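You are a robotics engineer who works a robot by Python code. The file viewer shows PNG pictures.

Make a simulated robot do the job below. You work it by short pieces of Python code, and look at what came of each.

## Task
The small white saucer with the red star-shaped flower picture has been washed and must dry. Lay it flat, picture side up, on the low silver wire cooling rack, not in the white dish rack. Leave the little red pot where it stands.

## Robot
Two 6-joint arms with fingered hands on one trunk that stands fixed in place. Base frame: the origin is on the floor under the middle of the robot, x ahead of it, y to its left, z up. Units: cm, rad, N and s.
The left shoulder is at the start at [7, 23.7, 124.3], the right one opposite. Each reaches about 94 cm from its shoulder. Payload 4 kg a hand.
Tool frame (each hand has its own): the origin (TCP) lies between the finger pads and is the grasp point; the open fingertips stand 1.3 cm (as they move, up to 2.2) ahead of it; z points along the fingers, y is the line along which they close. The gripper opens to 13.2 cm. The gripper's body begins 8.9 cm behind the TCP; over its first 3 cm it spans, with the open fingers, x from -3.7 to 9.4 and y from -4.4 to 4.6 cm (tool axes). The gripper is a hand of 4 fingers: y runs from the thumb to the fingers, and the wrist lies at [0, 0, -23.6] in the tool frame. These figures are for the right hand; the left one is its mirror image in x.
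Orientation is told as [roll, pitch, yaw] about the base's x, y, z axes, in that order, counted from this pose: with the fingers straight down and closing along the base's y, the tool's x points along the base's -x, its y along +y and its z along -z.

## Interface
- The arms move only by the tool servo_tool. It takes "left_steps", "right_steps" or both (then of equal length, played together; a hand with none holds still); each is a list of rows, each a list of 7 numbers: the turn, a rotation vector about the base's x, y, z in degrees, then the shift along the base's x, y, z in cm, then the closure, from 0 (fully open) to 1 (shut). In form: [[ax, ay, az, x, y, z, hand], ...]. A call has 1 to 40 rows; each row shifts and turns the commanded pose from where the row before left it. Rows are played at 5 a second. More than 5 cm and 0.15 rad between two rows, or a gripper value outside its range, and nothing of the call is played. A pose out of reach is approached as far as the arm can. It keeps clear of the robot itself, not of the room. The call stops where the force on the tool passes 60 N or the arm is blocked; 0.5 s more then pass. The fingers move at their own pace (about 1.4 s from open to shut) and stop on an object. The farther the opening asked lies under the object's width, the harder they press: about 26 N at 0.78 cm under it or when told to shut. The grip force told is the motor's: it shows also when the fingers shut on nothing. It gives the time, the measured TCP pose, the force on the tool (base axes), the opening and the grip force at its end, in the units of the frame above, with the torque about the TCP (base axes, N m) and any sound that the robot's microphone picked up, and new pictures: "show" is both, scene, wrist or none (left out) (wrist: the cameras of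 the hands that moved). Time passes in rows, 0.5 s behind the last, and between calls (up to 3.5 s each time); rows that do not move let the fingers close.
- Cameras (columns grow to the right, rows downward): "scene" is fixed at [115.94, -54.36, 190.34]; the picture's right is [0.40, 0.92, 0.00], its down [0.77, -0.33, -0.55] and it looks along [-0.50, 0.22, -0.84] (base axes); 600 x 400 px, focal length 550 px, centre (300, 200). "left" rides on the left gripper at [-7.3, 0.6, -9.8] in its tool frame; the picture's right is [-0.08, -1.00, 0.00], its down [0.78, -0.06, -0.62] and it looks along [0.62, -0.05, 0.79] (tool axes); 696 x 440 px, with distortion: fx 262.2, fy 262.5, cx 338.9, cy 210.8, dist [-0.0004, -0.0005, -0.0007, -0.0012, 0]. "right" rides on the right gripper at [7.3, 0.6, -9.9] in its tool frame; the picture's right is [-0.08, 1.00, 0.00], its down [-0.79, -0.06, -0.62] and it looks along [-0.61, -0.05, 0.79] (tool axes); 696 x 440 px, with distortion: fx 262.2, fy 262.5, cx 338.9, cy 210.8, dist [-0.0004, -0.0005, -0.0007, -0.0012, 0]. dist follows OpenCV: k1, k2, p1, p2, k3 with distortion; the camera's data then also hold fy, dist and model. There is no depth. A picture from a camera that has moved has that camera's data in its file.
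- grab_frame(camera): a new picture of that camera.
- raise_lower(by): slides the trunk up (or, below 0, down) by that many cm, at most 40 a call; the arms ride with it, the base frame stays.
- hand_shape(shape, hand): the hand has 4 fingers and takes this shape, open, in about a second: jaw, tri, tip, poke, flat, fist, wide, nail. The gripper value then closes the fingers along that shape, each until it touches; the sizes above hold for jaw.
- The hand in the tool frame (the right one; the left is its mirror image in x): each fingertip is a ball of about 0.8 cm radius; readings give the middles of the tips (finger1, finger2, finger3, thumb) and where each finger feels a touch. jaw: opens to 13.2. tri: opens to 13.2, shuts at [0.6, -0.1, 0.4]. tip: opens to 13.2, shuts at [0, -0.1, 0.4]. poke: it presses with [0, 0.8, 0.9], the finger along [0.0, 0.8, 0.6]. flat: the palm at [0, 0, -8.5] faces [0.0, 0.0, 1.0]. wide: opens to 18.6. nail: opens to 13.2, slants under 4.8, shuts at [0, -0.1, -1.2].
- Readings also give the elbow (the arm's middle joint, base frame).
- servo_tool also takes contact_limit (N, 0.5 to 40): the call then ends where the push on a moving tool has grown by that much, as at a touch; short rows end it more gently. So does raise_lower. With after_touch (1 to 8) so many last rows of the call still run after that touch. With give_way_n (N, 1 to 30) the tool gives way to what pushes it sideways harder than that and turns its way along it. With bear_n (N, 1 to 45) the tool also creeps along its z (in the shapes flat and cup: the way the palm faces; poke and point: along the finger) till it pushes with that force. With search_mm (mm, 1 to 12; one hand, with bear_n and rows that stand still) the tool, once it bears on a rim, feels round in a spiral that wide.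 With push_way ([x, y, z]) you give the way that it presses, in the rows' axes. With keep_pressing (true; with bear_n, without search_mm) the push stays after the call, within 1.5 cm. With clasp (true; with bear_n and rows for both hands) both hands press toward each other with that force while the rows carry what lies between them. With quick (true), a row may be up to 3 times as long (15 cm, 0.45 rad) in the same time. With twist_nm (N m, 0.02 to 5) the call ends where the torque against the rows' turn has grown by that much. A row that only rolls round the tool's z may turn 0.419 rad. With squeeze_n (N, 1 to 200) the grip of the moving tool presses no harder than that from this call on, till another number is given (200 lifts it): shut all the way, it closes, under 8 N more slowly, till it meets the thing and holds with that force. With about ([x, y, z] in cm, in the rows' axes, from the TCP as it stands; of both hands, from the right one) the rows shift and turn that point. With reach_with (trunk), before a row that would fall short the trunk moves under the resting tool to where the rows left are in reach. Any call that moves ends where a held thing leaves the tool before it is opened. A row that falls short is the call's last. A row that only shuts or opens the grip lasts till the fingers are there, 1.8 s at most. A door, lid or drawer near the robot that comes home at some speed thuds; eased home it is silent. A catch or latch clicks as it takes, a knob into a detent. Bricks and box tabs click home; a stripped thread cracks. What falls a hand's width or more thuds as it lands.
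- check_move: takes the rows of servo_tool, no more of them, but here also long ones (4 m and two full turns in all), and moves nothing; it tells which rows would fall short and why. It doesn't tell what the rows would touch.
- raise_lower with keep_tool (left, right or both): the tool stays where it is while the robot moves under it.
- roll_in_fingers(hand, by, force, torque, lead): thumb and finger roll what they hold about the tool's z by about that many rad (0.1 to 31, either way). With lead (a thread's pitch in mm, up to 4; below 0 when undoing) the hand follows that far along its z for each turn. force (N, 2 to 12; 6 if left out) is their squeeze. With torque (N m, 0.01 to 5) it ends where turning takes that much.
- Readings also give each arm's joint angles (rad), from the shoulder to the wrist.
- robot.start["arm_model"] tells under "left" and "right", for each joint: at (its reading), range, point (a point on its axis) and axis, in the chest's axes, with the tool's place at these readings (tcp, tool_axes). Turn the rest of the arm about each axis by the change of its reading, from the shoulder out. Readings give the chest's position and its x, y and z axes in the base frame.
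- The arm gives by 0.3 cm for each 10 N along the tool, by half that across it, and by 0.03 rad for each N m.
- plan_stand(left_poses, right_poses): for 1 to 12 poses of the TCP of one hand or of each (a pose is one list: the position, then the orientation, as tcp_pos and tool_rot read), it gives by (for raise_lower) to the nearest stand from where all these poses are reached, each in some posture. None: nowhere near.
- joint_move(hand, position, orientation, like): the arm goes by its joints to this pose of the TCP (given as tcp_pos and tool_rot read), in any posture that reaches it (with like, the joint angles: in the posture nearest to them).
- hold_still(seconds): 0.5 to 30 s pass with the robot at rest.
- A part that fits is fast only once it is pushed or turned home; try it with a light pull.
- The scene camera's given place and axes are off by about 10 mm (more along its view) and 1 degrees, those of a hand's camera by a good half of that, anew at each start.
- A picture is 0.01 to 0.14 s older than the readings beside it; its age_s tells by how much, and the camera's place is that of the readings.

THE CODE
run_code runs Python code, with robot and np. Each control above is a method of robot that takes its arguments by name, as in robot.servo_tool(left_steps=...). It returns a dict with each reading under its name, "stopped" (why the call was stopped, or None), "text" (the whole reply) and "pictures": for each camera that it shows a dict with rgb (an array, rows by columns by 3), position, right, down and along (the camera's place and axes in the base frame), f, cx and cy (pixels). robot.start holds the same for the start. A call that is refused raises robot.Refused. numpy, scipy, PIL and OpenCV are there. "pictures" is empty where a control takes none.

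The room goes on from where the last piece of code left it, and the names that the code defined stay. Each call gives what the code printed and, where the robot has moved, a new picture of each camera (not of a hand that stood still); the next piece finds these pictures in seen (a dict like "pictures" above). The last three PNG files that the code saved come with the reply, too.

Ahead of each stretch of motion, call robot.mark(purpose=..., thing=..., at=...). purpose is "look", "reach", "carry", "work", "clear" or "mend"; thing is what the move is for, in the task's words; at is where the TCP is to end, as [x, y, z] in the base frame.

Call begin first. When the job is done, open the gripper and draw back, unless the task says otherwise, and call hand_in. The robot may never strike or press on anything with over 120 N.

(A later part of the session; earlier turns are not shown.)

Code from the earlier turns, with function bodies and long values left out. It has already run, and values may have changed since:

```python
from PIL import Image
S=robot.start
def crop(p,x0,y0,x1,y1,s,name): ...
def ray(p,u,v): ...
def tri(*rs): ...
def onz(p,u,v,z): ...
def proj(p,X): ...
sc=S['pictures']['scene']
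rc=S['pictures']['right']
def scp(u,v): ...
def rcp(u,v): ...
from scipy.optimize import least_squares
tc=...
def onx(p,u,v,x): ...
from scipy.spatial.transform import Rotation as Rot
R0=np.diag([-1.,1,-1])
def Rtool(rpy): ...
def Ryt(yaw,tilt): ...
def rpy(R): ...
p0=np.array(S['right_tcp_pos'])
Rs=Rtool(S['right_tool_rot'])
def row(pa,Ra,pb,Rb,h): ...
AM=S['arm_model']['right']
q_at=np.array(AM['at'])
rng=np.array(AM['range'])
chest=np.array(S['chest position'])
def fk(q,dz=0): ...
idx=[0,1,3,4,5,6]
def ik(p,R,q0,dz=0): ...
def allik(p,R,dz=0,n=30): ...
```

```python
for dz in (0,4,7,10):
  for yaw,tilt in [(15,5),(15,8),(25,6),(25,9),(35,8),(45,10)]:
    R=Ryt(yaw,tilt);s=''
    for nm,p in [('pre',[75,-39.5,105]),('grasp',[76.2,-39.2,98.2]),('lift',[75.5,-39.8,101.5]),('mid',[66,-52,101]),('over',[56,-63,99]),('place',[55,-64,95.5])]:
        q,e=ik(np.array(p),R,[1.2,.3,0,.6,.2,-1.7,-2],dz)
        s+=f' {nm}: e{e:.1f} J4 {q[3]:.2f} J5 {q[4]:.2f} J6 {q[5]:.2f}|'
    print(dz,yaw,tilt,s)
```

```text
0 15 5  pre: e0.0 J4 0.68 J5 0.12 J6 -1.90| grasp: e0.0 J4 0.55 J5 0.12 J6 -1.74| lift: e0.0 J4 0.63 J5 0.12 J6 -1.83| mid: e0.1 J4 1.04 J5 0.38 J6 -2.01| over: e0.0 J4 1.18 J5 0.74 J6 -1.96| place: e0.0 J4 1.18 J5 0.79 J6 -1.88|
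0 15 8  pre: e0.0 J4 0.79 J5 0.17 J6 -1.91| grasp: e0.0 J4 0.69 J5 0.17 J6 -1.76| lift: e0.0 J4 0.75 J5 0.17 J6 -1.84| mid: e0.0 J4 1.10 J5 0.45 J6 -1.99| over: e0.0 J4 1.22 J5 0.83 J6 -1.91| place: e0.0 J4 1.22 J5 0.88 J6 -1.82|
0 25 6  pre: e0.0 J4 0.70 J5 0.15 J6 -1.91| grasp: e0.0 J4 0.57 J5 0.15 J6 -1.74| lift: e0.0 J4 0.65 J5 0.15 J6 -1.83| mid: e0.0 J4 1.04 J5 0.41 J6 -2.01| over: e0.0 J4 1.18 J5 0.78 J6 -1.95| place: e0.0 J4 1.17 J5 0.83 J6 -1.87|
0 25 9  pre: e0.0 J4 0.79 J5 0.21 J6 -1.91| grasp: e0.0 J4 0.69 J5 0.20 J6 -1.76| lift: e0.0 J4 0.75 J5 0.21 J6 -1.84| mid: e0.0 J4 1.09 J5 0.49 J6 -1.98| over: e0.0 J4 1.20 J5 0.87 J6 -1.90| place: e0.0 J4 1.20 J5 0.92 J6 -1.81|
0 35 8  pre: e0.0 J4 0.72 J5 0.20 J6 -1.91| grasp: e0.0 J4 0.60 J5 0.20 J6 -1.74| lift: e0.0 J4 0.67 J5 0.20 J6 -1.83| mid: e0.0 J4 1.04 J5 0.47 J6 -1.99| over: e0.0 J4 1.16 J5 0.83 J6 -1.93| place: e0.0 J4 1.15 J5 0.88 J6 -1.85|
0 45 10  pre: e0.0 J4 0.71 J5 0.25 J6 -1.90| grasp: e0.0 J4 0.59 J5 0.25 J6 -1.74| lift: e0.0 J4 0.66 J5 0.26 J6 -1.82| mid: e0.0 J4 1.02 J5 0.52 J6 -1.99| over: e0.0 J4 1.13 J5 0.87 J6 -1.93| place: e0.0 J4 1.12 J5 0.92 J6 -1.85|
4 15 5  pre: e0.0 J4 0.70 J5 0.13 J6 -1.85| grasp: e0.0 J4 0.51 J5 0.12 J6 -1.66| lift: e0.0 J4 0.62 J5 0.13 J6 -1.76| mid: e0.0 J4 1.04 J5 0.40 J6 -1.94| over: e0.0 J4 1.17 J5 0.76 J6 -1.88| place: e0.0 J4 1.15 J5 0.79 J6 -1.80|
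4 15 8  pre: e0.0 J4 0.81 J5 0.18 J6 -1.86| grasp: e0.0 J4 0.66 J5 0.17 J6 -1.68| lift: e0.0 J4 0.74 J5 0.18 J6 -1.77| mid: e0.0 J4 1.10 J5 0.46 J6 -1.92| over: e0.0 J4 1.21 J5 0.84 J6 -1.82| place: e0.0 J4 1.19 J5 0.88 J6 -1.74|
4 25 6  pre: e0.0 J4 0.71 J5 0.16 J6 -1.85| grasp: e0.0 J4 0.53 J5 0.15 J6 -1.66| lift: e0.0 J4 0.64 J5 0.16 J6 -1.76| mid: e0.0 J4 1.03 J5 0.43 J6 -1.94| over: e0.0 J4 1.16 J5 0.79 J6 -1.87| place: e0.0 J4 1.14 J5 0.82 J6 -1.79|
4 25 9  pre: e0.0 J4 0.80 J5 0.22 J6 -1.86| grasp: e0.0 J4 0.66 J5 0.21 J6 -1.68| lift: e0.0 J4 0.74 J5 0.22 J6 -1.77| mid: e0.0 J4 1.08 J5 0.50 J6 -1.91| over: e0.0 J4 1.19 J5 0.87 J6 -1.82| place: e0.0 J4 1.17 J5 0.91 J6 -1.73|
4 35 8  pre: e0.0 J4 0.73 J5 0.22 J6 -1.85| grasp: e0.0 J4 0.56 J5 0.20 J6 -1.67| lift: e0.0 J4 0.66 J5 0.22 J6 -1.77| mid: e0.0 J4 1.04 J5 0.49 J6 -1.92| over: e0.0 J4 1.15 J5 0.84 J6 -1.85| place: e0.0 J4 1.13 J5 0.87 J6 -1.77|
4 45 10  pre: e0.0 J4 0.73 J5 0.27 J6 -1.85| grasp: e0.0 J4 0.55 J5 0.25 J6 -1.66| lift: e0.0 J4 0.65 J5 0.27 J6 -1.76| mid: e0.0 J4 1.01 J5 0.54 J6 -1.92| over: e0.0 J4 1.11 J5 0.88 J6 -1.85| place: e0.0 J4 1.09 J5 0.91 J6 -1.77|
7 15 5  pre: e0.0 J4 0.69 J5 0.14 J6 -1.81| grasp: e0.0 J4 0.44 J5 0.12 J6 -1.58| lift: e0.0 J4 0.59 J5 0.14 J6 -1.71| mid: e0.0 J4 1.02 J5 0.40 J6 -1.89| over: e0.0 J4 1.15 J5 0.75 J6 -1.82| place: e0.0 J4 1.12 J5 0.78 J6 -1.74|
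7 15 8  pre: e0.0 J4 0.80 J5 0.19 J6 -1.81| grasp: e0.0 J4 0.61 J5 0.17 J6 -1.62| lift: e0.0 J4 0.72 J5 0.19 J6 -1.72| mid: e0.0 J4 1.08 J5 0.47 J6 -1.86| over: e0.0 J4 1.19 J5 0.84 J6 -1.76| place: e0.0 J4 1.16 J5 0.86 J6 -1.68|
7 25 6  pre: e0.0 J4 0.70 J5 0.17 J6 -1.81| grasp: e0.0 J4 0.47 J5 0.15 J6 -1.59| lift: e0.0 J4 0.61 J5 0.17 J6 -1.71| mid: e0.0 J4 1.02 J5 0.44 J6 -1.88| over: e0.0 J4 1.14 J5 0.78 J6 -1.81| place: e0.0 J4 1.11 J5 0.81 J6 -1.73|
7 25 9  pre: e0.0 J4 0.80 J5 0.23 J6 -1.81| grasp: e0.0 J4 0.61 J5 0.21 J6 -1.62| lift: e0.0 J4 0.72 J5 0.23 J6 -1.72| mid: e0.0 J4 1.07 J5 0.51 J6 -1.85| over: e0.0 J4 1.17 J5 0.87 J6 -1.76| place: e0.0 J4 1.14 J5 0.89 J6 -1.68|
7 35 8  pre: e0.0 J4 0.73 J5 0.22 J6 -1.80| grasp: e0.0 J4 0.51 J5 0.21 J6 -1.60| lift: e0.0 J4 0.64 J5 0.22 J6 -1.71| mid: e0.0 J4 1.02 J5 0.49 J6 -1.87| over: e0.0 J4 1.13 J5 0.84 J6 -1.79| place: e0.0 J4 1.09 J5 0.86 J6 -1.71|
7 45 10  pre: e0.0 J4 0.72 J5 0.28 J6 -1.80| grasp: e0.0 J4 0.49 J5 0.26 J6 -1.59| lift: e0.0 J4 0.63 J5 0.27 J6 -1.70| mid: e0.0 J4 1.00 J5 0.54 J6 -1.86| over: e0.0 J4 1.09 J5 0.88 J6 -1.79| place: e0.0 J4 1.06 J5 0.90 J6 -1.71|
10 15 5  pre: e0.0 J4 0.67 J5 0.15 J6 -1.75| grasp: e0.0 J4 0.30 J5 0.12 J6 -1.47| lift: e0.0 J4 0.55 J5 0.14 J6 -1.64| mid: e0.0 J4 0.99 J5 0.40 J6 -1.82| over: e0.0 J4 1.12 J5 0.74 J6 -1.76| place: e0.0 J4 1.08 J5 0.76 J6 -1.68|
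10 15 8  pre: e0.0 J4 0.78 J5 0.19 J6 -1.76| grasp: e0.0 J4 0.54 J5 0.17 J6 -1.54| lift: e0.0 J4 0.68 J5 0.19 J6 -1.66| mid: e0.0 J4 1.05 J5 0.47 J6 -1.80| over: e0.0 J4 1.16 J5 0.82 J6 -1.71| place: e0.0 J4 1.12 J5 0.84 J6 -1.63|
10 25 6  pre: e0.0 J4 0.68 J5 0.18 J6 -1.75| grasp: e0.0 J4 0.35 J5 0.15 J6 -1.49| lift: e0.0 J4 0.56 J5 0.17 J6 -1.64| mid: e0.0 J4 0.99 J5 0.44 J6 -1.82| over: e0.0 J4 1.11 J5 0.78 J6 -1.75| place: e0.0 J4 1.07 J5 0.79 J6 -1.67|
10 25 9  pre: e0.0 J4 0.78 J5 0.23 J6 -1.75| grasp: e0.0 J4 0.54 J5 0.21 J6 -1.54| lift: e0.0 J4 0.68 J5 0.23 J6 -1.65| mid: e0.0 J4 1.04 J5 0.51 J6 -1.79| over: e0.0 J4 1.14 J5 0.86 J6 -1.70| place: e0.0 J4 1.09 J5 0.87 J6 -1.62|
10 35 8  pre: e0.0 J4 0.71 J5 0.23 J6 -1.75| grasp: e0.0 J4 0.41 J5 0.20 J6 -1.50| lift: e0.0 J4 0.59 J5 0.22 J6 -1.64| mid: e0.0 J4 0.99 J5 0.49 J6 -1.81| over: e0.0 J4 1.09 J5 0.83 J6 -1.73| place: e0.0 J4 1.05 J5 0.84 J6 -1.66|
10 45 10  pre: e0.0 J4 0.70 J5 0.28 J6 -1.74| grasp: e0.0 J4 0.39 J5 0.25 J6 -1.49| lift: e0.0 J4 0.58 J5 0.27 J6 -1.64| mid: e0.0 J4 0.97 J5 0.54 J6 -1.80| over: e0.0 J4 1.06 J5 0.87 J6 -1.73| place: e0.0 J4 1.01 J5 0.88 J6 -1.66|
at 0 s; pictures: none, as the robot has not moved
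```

```python
print('wall',[onz(sc,u,v,0) for u,v in [(222,12),(95,170),(20,272)]])
print('dishrack corner',tri(ray(sc,*scp(640,785)),ray(rc,872/3-.5,170+488/3-.5)))
qs=np.array(S['right_joint angles'])
Rg=Ryt(22,5)
for pre in ([73.5,-40,106.5],[75,-39.5,106]):
  Rp=Ryt(22,8)
  qp,e=ik(np.array(pre),Rp,[1.2,.3,0,.6,.2,-1.7,-2]);print(qp,e)
  for t in np.linspace(0,1,11):
    p,R,pts=fk(qs+(qp-qs)*t);print(round(t,1),p,R[:,2],'elbow',pts[3],'wrist',pts[5])
```

```text
wall [array([-124.08,    4.84,    0.  ]), array([-47.1 , -79.27,   0.  ]), array([ -10.47, -115.69,    0.  ])]
dishrack corner (array([ 80.93, -63.77, 104.35]), [np.float64(0.21765330774789501), np.float64(0.21765330774792324)])
[ 1.21  0.3   0.    0.88  0.21 -1.99 -2.13] 4.324070889267121e-14
0.0 [ 41.71 -52.1  118.84] [ 0.  0. -1.] elbow [  7.86 -56.53 138.93] wrist [ 41.69 -52.12 142.47]
0.1 [ 51.64 -48.77 122.58] [ 0.45  0.34 -0.82] elbow [  7.82 -58.48 133.41] wrist [ 40.97 -56.86 142.05]
0.2 [ 59.35 -49.26 131.39] [ 0.78  0.49 -0.38] elbow [  9.01 -59.44 127.88] wrist [ 40.9  -60.93 140.44]
0.3 [ 63.45 -55.03 140.76] [0.92 0.38 0.12] elbow [ 11.39 -59.39 122.7 ] wrist [ 41.78 -64.02 137.92]
0.4 [ 64.68 -64.79 145.92] [0.88 0.04 0.47] elbow [ 14.8  -58.32 118.19] wrist [ 43.81 -65.82 134.89]
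0.5 [ 65.16 -74.95 144.1 ] [ 0.77 -0.38  0.52] elbow [ 18.99 -56.27 114.65] wrist [ 47.02 -66.09 131.82]
0.6 [ 66.86 -81.15 135.75] [ 0.66 -0.7   0.28] elbow [ 23.68 -53.3  112.26] wrist [ 51.26 -64.65 129.19]
0.7 [ 70.26 -80.13 124.09] [ 0.59 -0.79 -0.14] elbow [ 28.51 -49.48 111.15] wrist [ 56.23 -61.41 127.44]
0.8 [ 73.98 -71.19 113.41] [ 0.53 -0.63 -0.57] elbow [ 33.11 -44.93 111.34] wrist [ 61.46 -56.36 126.9 ]
0.9 [ 75.65 -56.46 107.1 ] [ 0.39 -0.29 -0.87] elbow [ 37.15 -39.78 112.74] wrist [ 66.4  -49.57 127.72]
1.0 [ 73.5 -40.  106.5] [ 0.13  0.05 -0.99] elbow [ 40.29 -34.17 115.17] wrist [ 70.45 -41.23 129.9 ]
[ 1.26  0.28  0.    0.77  0.18 -1.92 -2.14] 4.309773899450643e-14
0.0 [ 41.71 -52.1  118.84] [ 0.  0. -1.] elbow [  7.86 -56.53 138.93] wrist [ 41.69 -52.12 142.47]
0.1 [ 51.67 -49.25 122.8 ] [ 0.46  0.34 -0.82] elbow [  7.79 -58.49 133.34] wrist [ 40.89 -57.26 142.24]
0.2 [ 59.36 -50.29 131.68] [ 0.79  0.48 -0.38] elbow [  9.03 -59.45 127.76] wrist [ 40.73 -61.73 140.66]
0.3 [ 63.41 -56.55 140.92] [0.92 0.36 0.12] elbow [ 11.52 -59.36 122.57] wrist [ 41.59 -65.15 138.02]
0.4 [ 64.61 -66.6  145.76] [0.88 0.02 0.47] elbow [ 15.08 -58.24 118.11] wrist [ 43.7  -67.18 134.77]
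0.5 [ 65.18 -76.79 143.55] [ 0.76 -0.39  0.51] elbow [ 19.45 -56.11 114.69] wrist [ 47.11 -67.55 131.44]
0.6 [ 67.13 -82.76 134.9 ] [ 0.65 -0.71  0.27] elbow [ 24.3  -53.04 112.51] wrist [ 51.67 -66.04 128.59]
0.7 [ 70.91 -81.32 123.12] [ 0.59 -0.79 -0.15] elbow [ 29.25 -49.11 111.68] wrist [ 57.01 -62.54 126.7 ]
0.8 [ 75.03 -71.84 112.51] [ 0.53 -0.63 -0.58] elbow [ 33.91 -44.44 112.21] wrist [ 62.61 -57.06 126.13]
0.9 [ 77.02 -56.55 106.4 ] [ 0.39 -0.29 -0.87] elbow [ 37.9  -39.17 113.98] wrist [ 67.81 -49.71 127.06]
1.0 [ 75.  -39.5 106. ] [ 0.13  0.05 -0.99] elbow [ 40.9  -33.45 116.78] wrist [ 71.95 -40.73 129.4 ]
at 0 s; pictures: none, as the robot has not moved
```

```python
for p,yt in [([68,-39,113],(22,25)),([70,-39,113],(22,22)),([70,-38,112],(22,20)),([71,-38,112],(22,18))]:
    q,e=ik(np.array(p),Ryt(*yt),[1.2,.3,0,.6,.2,-1.7,-2]);print(p,yt,q,round(e,2))
    P=np.array([fk(qs+(q-qs)*t)[0] for t in np.linspace(0,1,21)]);d=np.array(p)-p0;d/=np.linalg.norm(d)
    print('  max dev',np.linalg.norm(np.cross(P-p0,d),axis=1).max())
for p in [[76.2,-39.2,98.2],[76,-39.5,101],[73,-46,101],[69,-52.5,100.5],[64,-58,99.5],[59,-62,98.5],[55.5,-64,97.3],[55.5,-64,95.3]]:
    q,e=ik(np.array(p),Ryt(22,5),[1.2,.3,0,.6,.2,-1.7,-2]);print(p,q,round(e,2))
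```

```text
[68, -39, 113] (22, 25) [ 0.96  0.49  0.    1.49  0.67 -2.01 -1.88] 1.6
  max dev 35.88362129627829
[70, -39, 113] (22, 22) [ 1.05  0.43  0.    1.33  0.54 -2.01 -1.96] 1.94
  max dev 37.574425097104815
[70, -38, 112] (22, 20) [ 1.04  0.39  0.    1.31  0.5  -2.01 -1.97] 2.47
  max dev 37.63880927592038
[71, -38, 112] (22, 18) [ 1.11  0.36  0.    1.2   0.42 -2.01 -2.01] 2.42
  max dev 38.957532500261884
[76.2, -39.2, 98.2] [ 1.27  0.25  0.    0.53  0.12 -1.73 -2.16] 0.0
[76, -39.5, 101] [ 1.3   0.25  0.    0.56  0.12 -1.79 -2.16] 0.0
[73, -46, 101] [ 1.22  0.37  0.    0.68  0.19 -1.85 -2.24] 0.0
[69, -52.5, 100.5] [ 1.13  0.5   0.    0.8   0.29 -1.9  -2.3 ] 0.0
[64, -58, 99.5] [ 1.    0.64  0.    0.94  0.43 -1.94 -2.33] 0.0
[59, -62, 98.5] [ 0.85  0.79  0.    1.06  0.61 -1.95 -2.32] 0.0
[55.5, -64, 97.3] [ 0.71  0.9   0.    1.15  0.76 -1.92 -2.29] 0.0
[55.5, -64, 95.3] [ 0.68  0.89  0.    1.14  0.77 -1.88 -2.29] 0.0
at 0 s; pictures: none, as the robot has not moved
```

```python
for p in ([72,-38,112],[74,-38,112],[76,-38,111],[75,-38,110],[70,-38,114]):
  for t in (10,15,20,30,40):
    q,e=ik(np.array(p),Ryt(15,t),[1.2,.3,0,.6,.2,-1.7,-2])
    if e<.05: print(p,t,q)
```

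```text
[72, -38, 112] 30 [ 0.98  0.41  0.    1.44  0.53 -1.92 -1.81]
[72, -38, 112] 40 [ 0.86  0.49  0.    1.58  0.66 -1.75 -1.74]
[74, -38, 112] 20 [ 1.15  0.32  0.    1.15  0.33 -1.99 -1.92]
[74, -38, 112] 30 [ 1.03  0.38  0.    1.34  0.48 -1.89 -1.85]
[74, -38, 112] 40 [ 0.9   0.45  0.    1.49  0.62 -1.73 -1.78]
[76, -38, 111] 10 [ 1.35  0.25  0.    0.74  0.15 -1.94 -2.  ]
[76, -38, 111] 15 [ 1.27  0.27  0.    0.91  0.22 -1.94 -1.98]
[76, -38, 111] 20 [ 1.19  0.3   0.    1.04  0.3  -1.92 -1.95]
[76, -38, 111] 30 [ 1.06  0.36  0.    1.25  0.45 -1.83 -1.88]
[76, -38, 111] 40 [ 0.93  0.42  0.    1.41  0.58 -1.68 -1.82]
[75, -38, 110] 10 [ 1.29  0.26  0.    0.85  0.17 -1.98 -1.99]
[75, -38, 110] 15 [ 1.21  0.28  0.    0.99  0.25 -1.97 -1.96]
[75, -38, 110] 20 [ 1.14  0.31  0.    1.11  0.32 -1.94 -1.93]
[75, -38, 110] 30 [ 1.01  0.37  0.    1.3   0.47 -1.83 -1.86]
[75, -38, 110] 40 [ 0.89  0.44  0.    1.46  0.6  -1.68 -1.8 ]
[70, -38, 114] 30 [ 0.98  0.44  0.    1.51  0.57 -1.99 -1.77]
[70, -38, 114] 40 [ 0.86  0.53  0.    1.65  0.71 -1.81 -1.69]
at 0 s; pictures: none, as the robot has not moved
```

```python
pw=np.array([70.5,-37.5,114]);Rw=Ryt(15,34)
qw,e=ik(pw,Rw,[1.,.4,0,1.4,.5,-1.9,-1.8]);print(qw,e)
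robot.mark(purpose="reach",thing="small white saucer",at=[76.2,-39.2,98.3])
try:
    r=robot.joint_move(hand='right',position=list(map(float,pw)),orientation=list(map(float,rpy(Rw))),like=list(map(float,qw)))
    print(r['text'])
except robot.Refused as ex: print('refused',ex)
```

```text
[ 0.95  0.45  0.    1.55  0.6  -1.92 -1.74] 1.809023156616998e-14
refused it found no way there; nothing moved
at 0 s; pictures: scene
```

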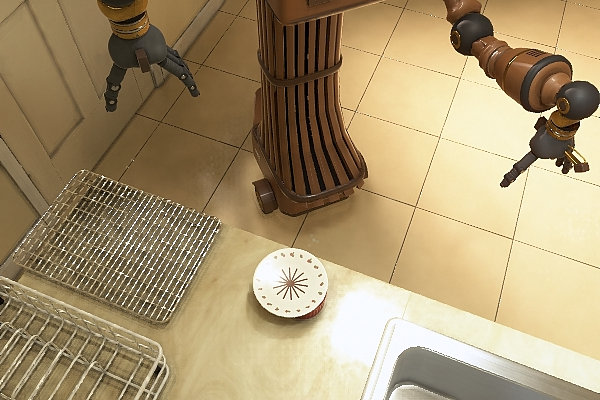

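```python
from scipy.optimize import minimize
Rz180=np.diag([-1.,-1,1])
ppre=np.array([75.5,-39.4,105.]);Rpre=Ryt(22,6)
ts=np.linspace(0,1,13)
def evalq(x):
    q=np.zeros(7);q[idx[:5]]=x;q[6]=qs[6]
    F=[fk(qs+(q-qs)*t) for t in ts];P=np.array([f[0] for f in F]);Z=np.array([f[1][:,2] for f in F])
    d=P[-1]-P[0];L=np.linalg.norm(d);d/=L
    s=np.clip((P-P[0])@d,0,L);dev=np.linalg.norm(P-P[0]-s[:,None]*d,axis=1).max()
    ln=np.linalg.norm(np.diff(P,axis=0),axis=1).sum()+np.linalg.norm(P[-1]-ppre)
    rot=np.linalg.norm(np.diff(Z,axis=0),axis=1).sum()+np.arccos(np.clip(Z[-1]@Rpre[:,2],-1,1))
    W=np.array([f[2][5] for f in F]);lw=np.linalg.norm(np.diff(W,axis=0),axis=1).sum()+np.linalg.norm(W[-1]-(ppre-23.6*Rpre[:,2]))
    return q,P,Z,dev,ln,rot,lw
def cost(x):
    q,P,Z,dev,ln,rot,lw=evalq(x)
    return ln+10*rot+.5*lw+20*max(0,dev-16.5)**2+20*max(0,114-P[:,2].min())**2
best=[]
g=np.random.default_rng(1)
bd=[(-.5,1.6),(0,1.25),(.5,2.3),(-2.7,2.7),(-1.9,-.5)]
for k in range(8):
    x0=[g.uniform(*b) for b in bd]
    r=minimize(cost,x0,bounds=bd,method='L-BFGS-B',options=dict(maxiter=40))
    q,P,Z,dev,ln,rot,lw=evalq(r.x);print(round(r.fun,1),q,'end',P[-1],Z[-1],'dev %.1f len %.1f rot %.2f lw %.1f'%(dev,ln,rot,lw));best.append((r.fun,r.x))
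```

```text
127.4 [-0.16  1.25  0.    2.11 -0.47 -0.5   1.78] end [ 63.14 -43.2  113.98] [1.   0.01 0.07] dev 10.3 len 55.5 rot 3.70 lw 69.9
127.4 [-0.16  1.25  0.    2.11 -0.47 -0.5   1.78] end [ 63.15 -43.21 113.98] [1.   0.01 0.07] dev 10.3 len 55.5 rot 3.70 lw 69.9
127.5 [-0.16  1.25  0.    2.13 -0.45 -0.5   1.78] end [ 62.97 -42.56 114.07] [1.   0.02 0.07] dev 10.1 len 55.6 rot 3.69 lw 69.9
136.6 [ 0.32  0.38  0.    1.57 -1.78 -0.5   1.78] end [ 71.66 -47.66 113.99] [ 0.75 -0.4   0.53] dev 2.6 len 48.4 rot 4.58 lw 84.9
127.4 [-0.16  1.25  0.    2.11 -0.47 -0.5   1.78] end [ 63.14 -43.21 113.98] [1.   0.01 0.07] dev 10.3 len 55.5 rot 3.70 lw 69.9
136.6 [ 0.32  0.38  0.    1.57 -1.78 -0.5   1.78] end [ 71.67 -47.64 113.99] [ 0.75 -0.4   0.53] dev 2.6 len 48.4 rot 4.58 lw 84.9
127.4 [-0.16  1.25  0.    2.11 -0.47 -0.5   1.78] end [ 63.13 -43.17 113.98] [1.   0.01 0.07] dev 10.3 len 55.5 rot 3.70 lw 69.9
136.6 [ 0.32  0.38  0.    1.57 -1.78 -0.5   1.78] end [ 71.67 -47.64 113.99] [ 0.75 -0.4   0.53] dev 2.6 len 48.4 rot 4.58 lw 84.9
at 0 s; pictures: none, as the robot has not moved
```

```python
from scipy.spatial.transform import Slerp
for pm,Rm in [(np.array([64,-42.5,115.]),Ryt(3,85)),(np.array([65,-42,115.]),Ryt(5,75)),(np.array([66,-41,115.]),Ryt(5,65))]:
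    qm,e=ik(pm,Rm,[-.1,1.2,0,2.1,.2,-.6,-1.]);print('mid',pm,qm,round(e,2))
    F=[fk(qs+(qm-qs)*t) for t in np.linspace(0,1,7)]
    P=np.array([f[0] for f in F]);d=(pm-p0)/np.linalg.norm(pm-p0);print(' dev',np.linalg.norm(np.cross(P-p0,d),axis=1).max())
    for f in F: print('  ',f[0],'z',f[1][:,2],'y',f[1][:,1],'el',f[2][3])
    sl=Slerp([0,1],Rot.from_matrix([Rm,Rpre]));q=qm
    for t in np.linspace(0,1,7)[1:]:
        q,e=ik(pm+(ppre-pm)*t,sl(t).as_matrix(),q);print('    ',q,round(e,2),'el',fk(q)[2][3],'wr',fk(q)[2][5])
```

```text
mid [ 64.  -42.5 115. ] [-0.07  1.34  0.    2.12  0.05 -0.51 -0.28] 0.0
 dev 13.094708584700804
   [ 41.71 -52.1  118.84] z [ 0.  0. -1.] y [0. 1. 0.] el [  7.86 -56.53 138.93]
   [ 47.91 -42.93 116.12] z [ 0.23  0.37 -0.9 ] y [-0.39  0.89  0.26] el [  8.87 -57.88 135.32]
   [ 53.02 -35.56 117.48] z [ 0.43  0.64 -0.64] y [-0.64  0.72  0.29] el [  9.61 -58.84 131.53]
   [ 57.46 -32.28 120.68] z [ 0.62  0.72 -0.32] y [-0.71  0.69  0.18] el [ 10.06 -59.39 127.63]
   [ 61.26 -33.49 122.69] z [ 0.8   0.6  -0.06] y [-0.59  0.8   0.08] el [ 10.21 -59.54 123.68]
   [ 63.8  -37.75 121.05] z [0.94 0.34 0.03] y [-0.34  0.94  0.05] el [ 10.06 -59.27 119.73]
   [ 64.  -42.5 115. ] z [ 0.99  0.05 -0.09] y [-0.05  1.   -0.  ] el [  9.6  -58.6  115.85]
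     [ 0.21  1.08  0.    2.04  0.73 -0.8  -1.14] 0.0 el [ 13.6  -55.28 108.27] wr [ 43.55 -44.05 120.66]
     [ 0.46  0.84  0.    1.91  0.83 -1.22 -1.47] 0.0 el [ 20.51 -50.34 104.11] wr [ 47.79 -44.02 123.91]
     [ 0.67  0.64  0.    1.73  0.75 -1.57 -1.67] 0.0 el [ 27.53 -45.02 103.69] wr [ 53.08 -43.64 126.53]
     [ 0.86  0.48  0.    1.49  0.57 -1.81 -1.85] 0.0 el [ 33.35 -40.17 105.96] wr [ 59.25 -42.88 128.29]
     [ 1.05  0.35  0.    1.17  0.36 -1.92 -2.01] 0.0 el [ 37.84 -36.13 110.3 ] wr [ 66.04 -41.77 128.99]
     [ 1.31  0.26  0.    0.65  0.13 -1.88 -2.16] 0.0 el [ 41.35 -32.88 118.22] wr [ 73.21 -40.33 128.5 ]
mid [ 65. -42. 115.] [ 0.14  1.2   0.    2.08  0.66 -0.69 -0.93] 0.0
 dev 17.978280532213578
   [ 41.71 -52.1  118.84] z [ 0.  0. -1.] y [0. 1. 0.] el [  7.86 -56.53 138.93]
   [ 48.43 -40.71 118.29] z [ 0.27  0.48 -0.84] y [-0.48  0.82  0.31] el [  8.61 -58.12 134.57]
   [ 53.92 -33.33 123.62] z [ 0.48  0.76 -0.44] y [-0.74  0.62  0.25] el [  9.35 -59.13 130.04]
   [ 58.75 -32.69 129.67] z [ 0.68  0.73 -0.02] y [-0.73  0.68  0.09] el [ 10.07 -59.53 125.41]
   [ 62.99 -37.05 131.06] z [0.86 0.48 0.18] y [-0.49  0.87  0.06] el [ 10.75 -59.32 120.77]
   [ 65.65 -41.63 125.51] z [0.98 0.2  0.08] y [-0.2   0.98  0.08] el [ 11.39 -58.5  116.19]
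   [ 65. -42. 115.] z [ 0.96  0.08 -0.26] y [-0.09  1.   -0.  ] el [ 11.98 -57.09 111.74]
     [ 0.38  0.94  0.    1.98  0.85 -1.08 -1.34] 0.0 el [ 17.82 -52.75 105.91] wr [ 45.74 -44.12 123.85]
     [ 0.58  0.74  0.    1.83  0.82 -1.43 -1.55] 0.0 el [ 24.29 -47.91 103.92] wr [ 50.07 -43.95 126.19]
     [ 0.76  0.58  0.    1.65  0.7  -1.69 -1.72] 0.0 el [ 30.02 -43.26 104.59] wr [ 55.13 -43.48 127.95]
     [ 0.92  0.45  0.    1.42  0.53 -1.86 -1.88] 0.0 el [ 34.66 -39.16 107.06] wr [ 60.79 -42.71 128.99]
     [ 1.08  0.34  0.    1.12  0.34 -1.94 -2.03] 0.0 el [ 38.35 -35.72 111.1 ] wr [ 66.88 -41.65 129.2 ]
     [ 1.31  0.26  0.    0.65  0.13 -1.88 -2.16] 0.0 el [ 41.35 -32.88 118.22] wr [ 73.21 -40.33 128.5 ]
mid [ 66. -41. 115.] [ 0.39  0.96  0.    2.03  0.8  -1.11 -1.23] 0.0
 dev 22.073947755714496
   [ 41.71 -52.1  118.84] z [ 0.  0. -1.] y [0. 1. 0.] el [  7.86 -56.53 138.93]
   [ 50.26 -39.93 120.4 ] z [ 0.36  0.53 -0.77] y [-0.53  0.79  0.31] el [  8.45 -58.49 133.27]
   [ 56.59 -34.11 129.38] z [ 0.61  0.76 -0.23] y [-0.75  0.65  0.16] el [  9.52 -59.45 127.44]
   [ 61.34 -37.21 137.  ] z [0.79 0.57 0.24] y [-0.6   0.8   0.04] el [ 11.06 -59.37 121.64]
   [ 65.32 -44.06 136.26] z [0.93 0.19 0.32] y [-0.25  0.96  0.13] el [ 12.99 -58.24 116.07]
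   [ 67.71 -46.61 126.97] z [ 1.   -0.03  0.02] y [0.02 0.99 0.14] el [ 15.25 -56.11 110.91]
   [ 66. -41. 115.] z [ 0.9   0.08 -0.42] y [-0.09  1.   -0.  ] el [ 17.74 -53.04 106.33]
     [ 0.56  0.78  0.    1.91  0.81 -1.39 -1.44] 0.0 el [ 23.17 -48.92 104.23] wr [ 48.31 -43.05 126.81]
     [ 0.7   0.63  0.    1.76  0.74 -1.62 -1.61] 0.0 el [ 28.16 -44.89 104.19] wr [ 52.53 -42.98 128.26]
     [ 0.84  0.51  0.    1.57  0.62 -1.8  -1.76] 0.0 el [ 32.4  -41.21 105.6 ] wr [ 57.23 -42.67 129.22]
     [ 0.97  0.41  0.    1.35  0.47 -1.9  -1.9 ] 0.0 el [ 35.92 -37.99 108.13] wr [ 62.32 -42.12 129.62]
     [ 1.11  0.33  0.    1.08  0.31 -1.94 -2.04] 0.0 el [ 38.85 -35.23 111.87] wr [ 67.69 -41.33 129.4 ]
     [ 1.31  0.26  0.    0.65  0.13 -1.88 -2.16] 0.0 el [ 41.35 -32.88 118.22] wr [ 73.21 -40.33 128.5 ]
at 0 s; pictures: none, as the robot has not moved
```

```python
pm=np.array([64.5,-42.3,115.]);Rm=Ryt(5,80)
qm,e=ik(pm,Rm,[0,1.27,0,2.1,.4,-.6,-.6]);print(qm,e)
robot.mark(purpose="reach",thing="small white saucer",at=[76.2,-39.2,98.3])
try:
    r=robot.joint_move(hand='right',position=list(map(float,pm)),orientation=list(map(float,rpy(Rm))),like=list(map(float,qm)))
    print(r['text'])
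except robot.Refused as ex: print('refused',ex)
```

```text
[ 0.01  1.32  0.    2.1   0.4  -0.53 -0.61] 7.169033029928849e-14
t: 4.3
left_tcp_pos: [69.97, 23.56, 90.43]
left_tool_rot: [-0.001, -0.002, -0.001]
left_force: [0.4, -0.1, 0.4]
left_ft_torque: [0.01, -0.02, -0.03]
left_width: 13.17
left_grasp_force: 0.1
left_shape: jaw
left_fingertips: [[-2.26, 7.36, 0.47], [-0.03, 7.35, 0.55], [2.22, 7.36, 0.51], [-0.03, -7.64, 0.34]]
left_joint angles: [0.901, 0.0, 0.0, 1.058, 0.0, -1.958, 1.573]
left_elbow: [36.95, 23.45, 104.13]
right_tcp_pos: [64.41, -42.37, 114.92]
right_tool_rot: [-0.005, -1.397, 0.089]
right_force: [0.7, -0.3, 0.9]
right_ft_torque: [0.0, -0.02, 0.03]
right_width: 13.2
right_grasp_force: 0.0
right_shape: jaw
right_fingertips: [[2.36, 7.36, 0.49], [-0.02, 7.39, 0.45], [-2.36, 7.38, 0.53], [-0.02, -7.41, 0.38]]
right_joint angles: [0.021, 1.306, 0.0, 2.098, 0.424, -0.534, -0.639]
right_elbow: [10.23, -58.25, 114.46]
trunk travel left (down, up): [-72.5, 21.5]
chest position: [-0.02, -0.07, 123.86]
chest axes: [[1.0, -0.0016, 0.0], [0.0016, 1.0, 0.0001], [0.0, -0.0001, 1.0]]
at 4 s; pictures: scene, right
```

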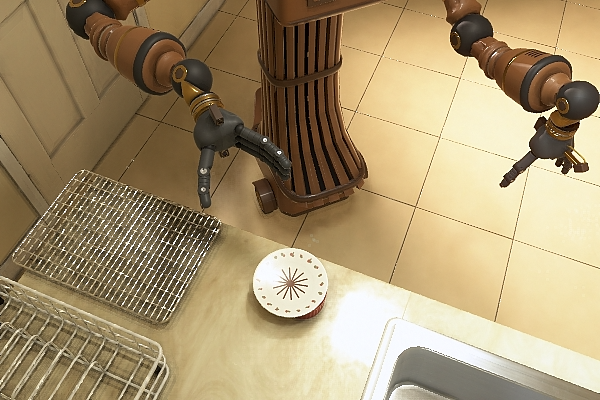

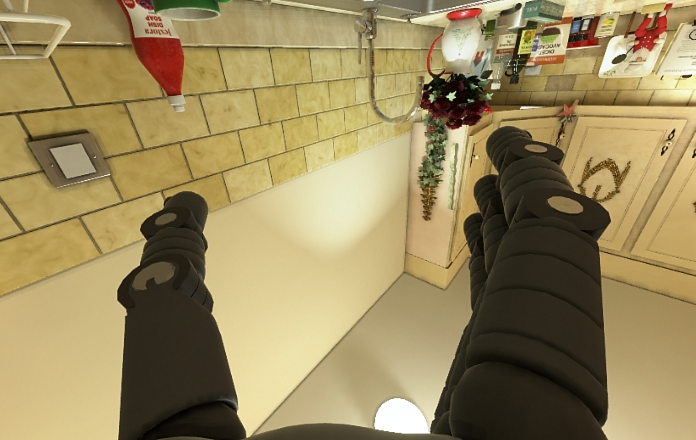

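```python
def cur(r): return np.array(r['right_tcp_pos']),Rtool(r['right_tool_rot'])
def seg(pa,Ra,pb,Rb,n,h0,h1=None,ease=False):
    h1=h0 if h1 is None else h1
    sl=Slerp([0,1],Rot.from_matrix([Ra,Rb]));T=np.linspace(0,1,n+1)
    if ease: T=.5*T+.5*(3*T**2-2*T**3)
    rows=[]
    for a,b in zip(T[:-1],T[1:]):
        rows.append([float(v) for v in row(pa+(pb-pa)*a,sl(a).as_matrix(),pa+(pb-pa)*b,sl(b).as_matrix(),h0+(h1-h0)*b)])
    return rows
def brief(r):
    print('\n'.join(l for l in r['text'].split('\n') if not l.startswith('left_')))
r_mid=r;pic_mid=dict(seen)
p1=np.array([72.5,-40.2,107.7]);R1=Ryt(17.5,26)
rows=seg(pm,Rm,p1,R1,9,0,0.07,True)
c=robot.check_move(right_steps=rows);print(c['text'])
if 'short' not in c['text']:
    r=robot.hand_shape(shape='wide',hand='right');r_wide=r;print(r['right_fingertips'],r['right_width'])
    r1=robot.servo_tool(right_steps=rows,show='both');brief(r1)
```

```text
every row is in reach
right fingertips at the last pose, as now bent (base frame): [[68.5, -33.7, 106.3], [70.5, -33.1, 107.3], [72.5, -32.5, 108.3], [74.9, -47.3, 107.4]]
[[2.29, 10.1, -1.19], [-0.03, 10.13, -1.24], [-2.25, 10.08, -1.2], [0.04, -10.06, -1.54]] 18.34
t: 7.6
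right_tcp_pos: [72.51, -40.21, 107.75]
right_tool_rot: [0.001, -0.457, 0.3]
right_force: [0.5, 1.0, -0.8]
right_ft_torque: [-0.01, 0.01, 0.01]
right_width: 17.09
right_grasp_force: 0.1
right_shape: wide
right_fingertips: [[2.34, 9.21, -0.62], [0.02, 9.37, -0.66], [-2.24, 9.31, -0.56], [-0.03, -9.14, -0.7]]
right_joint angles: [0.976, 0.426, 0.0, 1.316, 0.52, -1.887, -1.911]
right_elbow: [35.93, -38.49, 108.34]
right joints allow a turn about the tool's z of: [4.887, -1.047]
trunk travel left (down, up): [-72.5, 21.5]
chest position: [0.03, -0.15, 123.91]
chest axes: [[1.0, 0.0003, 0.0001], [-0.0003, 1.0, 0.0002], [-0.0001, -0.0002, 1.0]]
at 8 s; pictures: scene, right
```

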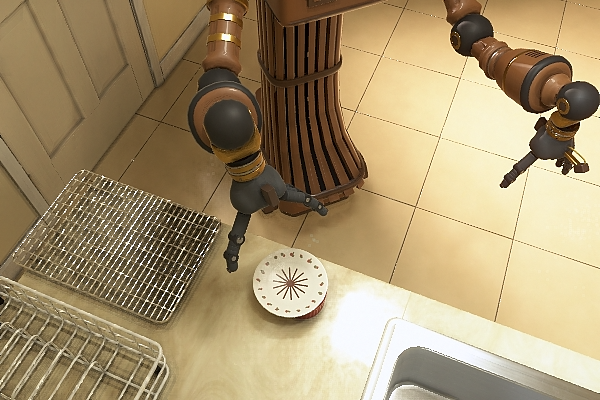

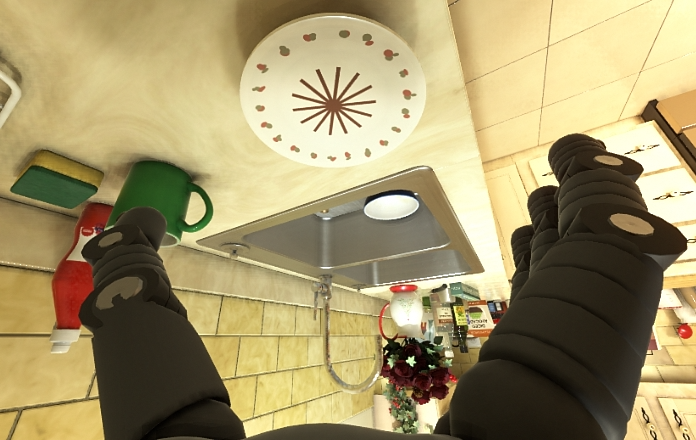

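```python
v1=r1['pictures']['right'];sc1=r1['pictures']['scene']
print({k:v for k,v in v1.items() if k!='rgb'})
crop(v1,225,0,445,185,5,'a.png')
crop(sc1,210,170,350,330,6,'b.png')
```

```text
{'position': array([ 61.98, -42.89, 113.34]), 'right': array([-0.23,  0.97,  0.04]), 'down': array([0.43, 0.07, 0.9 ]), 'along': array([ 0.87,  0.22, -0.44]), 'f': 262.2, 'cx': 338.9, 'cy': 210.8, 'fy': 262.5, 'dist': array([-0., -0., -0., -0.,  0.]), 'model': 'radial', 'age_s': 0.071}
at 8 s; pictures: a.png, b.png
```

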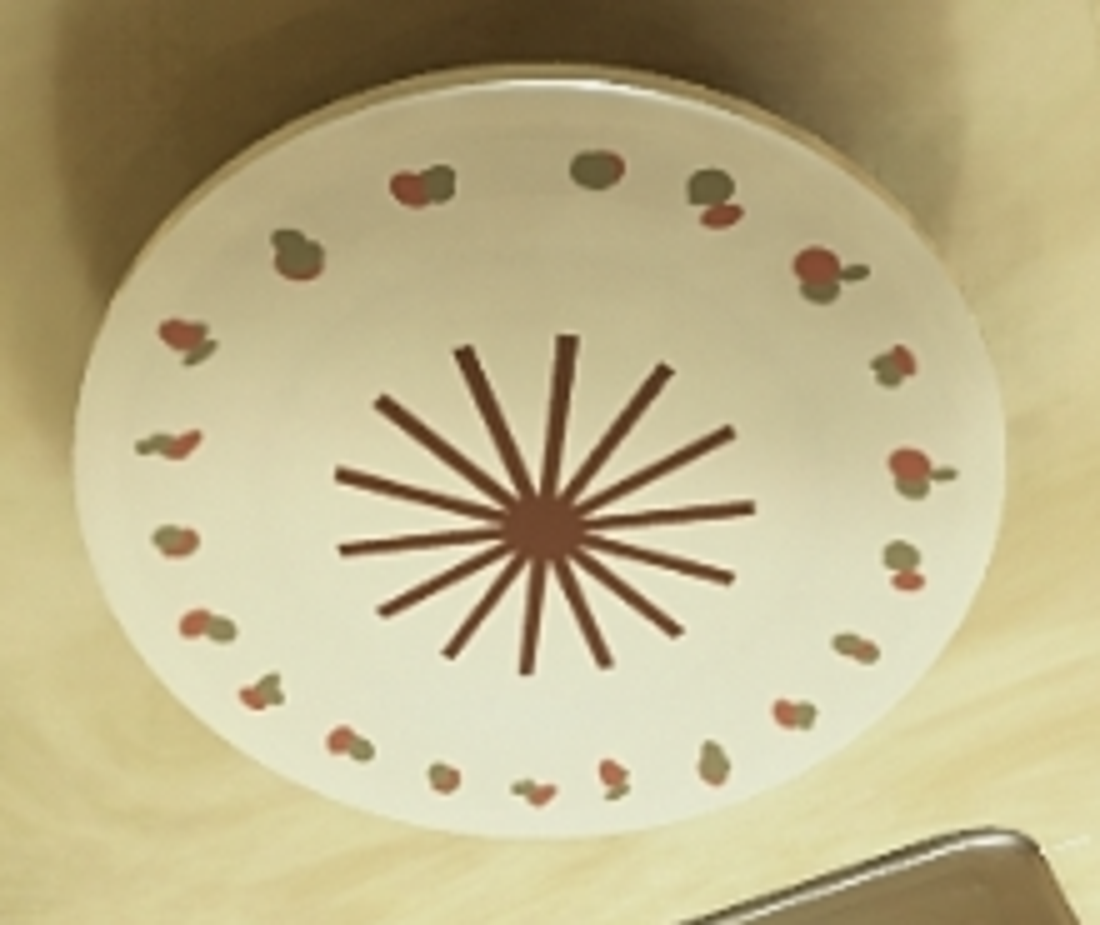

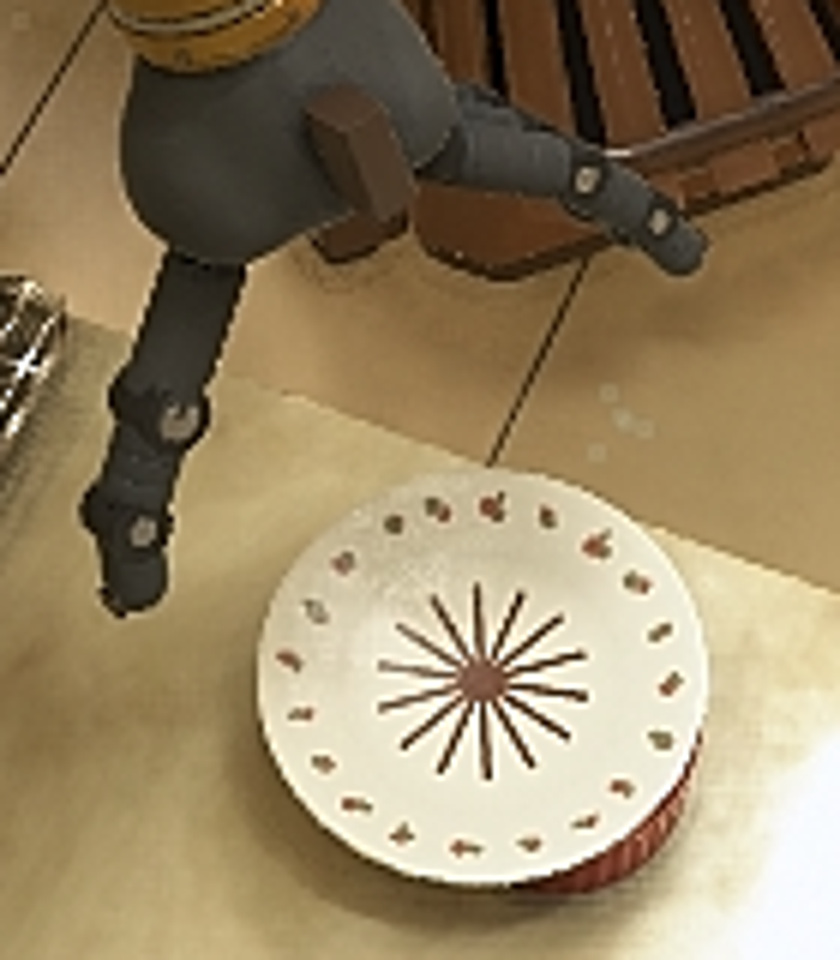

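```python
from PIL import ImageDraw
def tips(r):
    p,R=cur(r);return np.array([p+R@np.array(t) for t in r['right_fingertips']])
def ball_outline(p,X,rad):
    o=np.array(p['position']);d=X-o;L=np.linalg.norm(d);d=d/L
    a=np.cross(d,[0.3,.2,1]);a/=np.linalg.norm(a);b=np.cross(d,a)
    c=o+d*(L-rad**2/L);rr=rad*np.sqrt(1-rad**2/L**2)
    return np.array([proj(p,c+rr*(np.cos(t)*a+np.sin(t)*b)) for t in np.linspace(0,2*np.pi,40)])
def ov(p,box,s,curves):
    x0,y0,x1,y1=box
    im=Image.fromarray((255*(p['rgb'][y0:y1,x0:x1]/255.)**.6).astype(np.uint8)).resize(((x1-x0)*s,(y1-y0)*s),Image.BICUBIC)
    d=ImageDraw.Draw(im)
    for c in curves: d.line([((u+.5-x0)*s,(v+.5-y0)*s) for u,v in c],fill=(0,255,255),width=1)
    return im
def hcat(ims,name):
    W=sum(i.width for i in ims);H=max(i.height for i in ims);o=Image.new('RGB',(W,H));x=0
    for i in ims:o.paste(i,(x,0));x+=i.width
    o.save(name)
T1=tips(r1);T0=tips(S)
c=[ball_outline(v1,X,.8) for X in T1]
hcat([ov(v1,(90,190,190,310),6,c),ov(v1,(495,120,635,270),6,c)],'a.png')
c=[ball_outline(rc,X,.8) for X in T0]
hcat([ov(rc,(135,175,235,295),6,c),ov(rc,(445,110,585,260),6,c)],'b.png')
scm=pic_mid['scene']
print([ (proj(sc,X)) for X in T1])
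ims=[]
for p,T in((sc,T0),(sc1,T1)):
    for k in (3,2):
        u,v=proj(p,T[k]).astype(int);ims.append(ov(p,(u-14,v-20,u+14,v+14),12,[ball_outline(p,X,.8) for X in T]))
hcat(ims,'c.png')
```

```text
[array([305.97, 204.24]), array([314.38, 207.97]), array([322.16, 213.02]), array([230.24, 270.06])]
at 8 s; pictures: a.png, b.png, c.png
```

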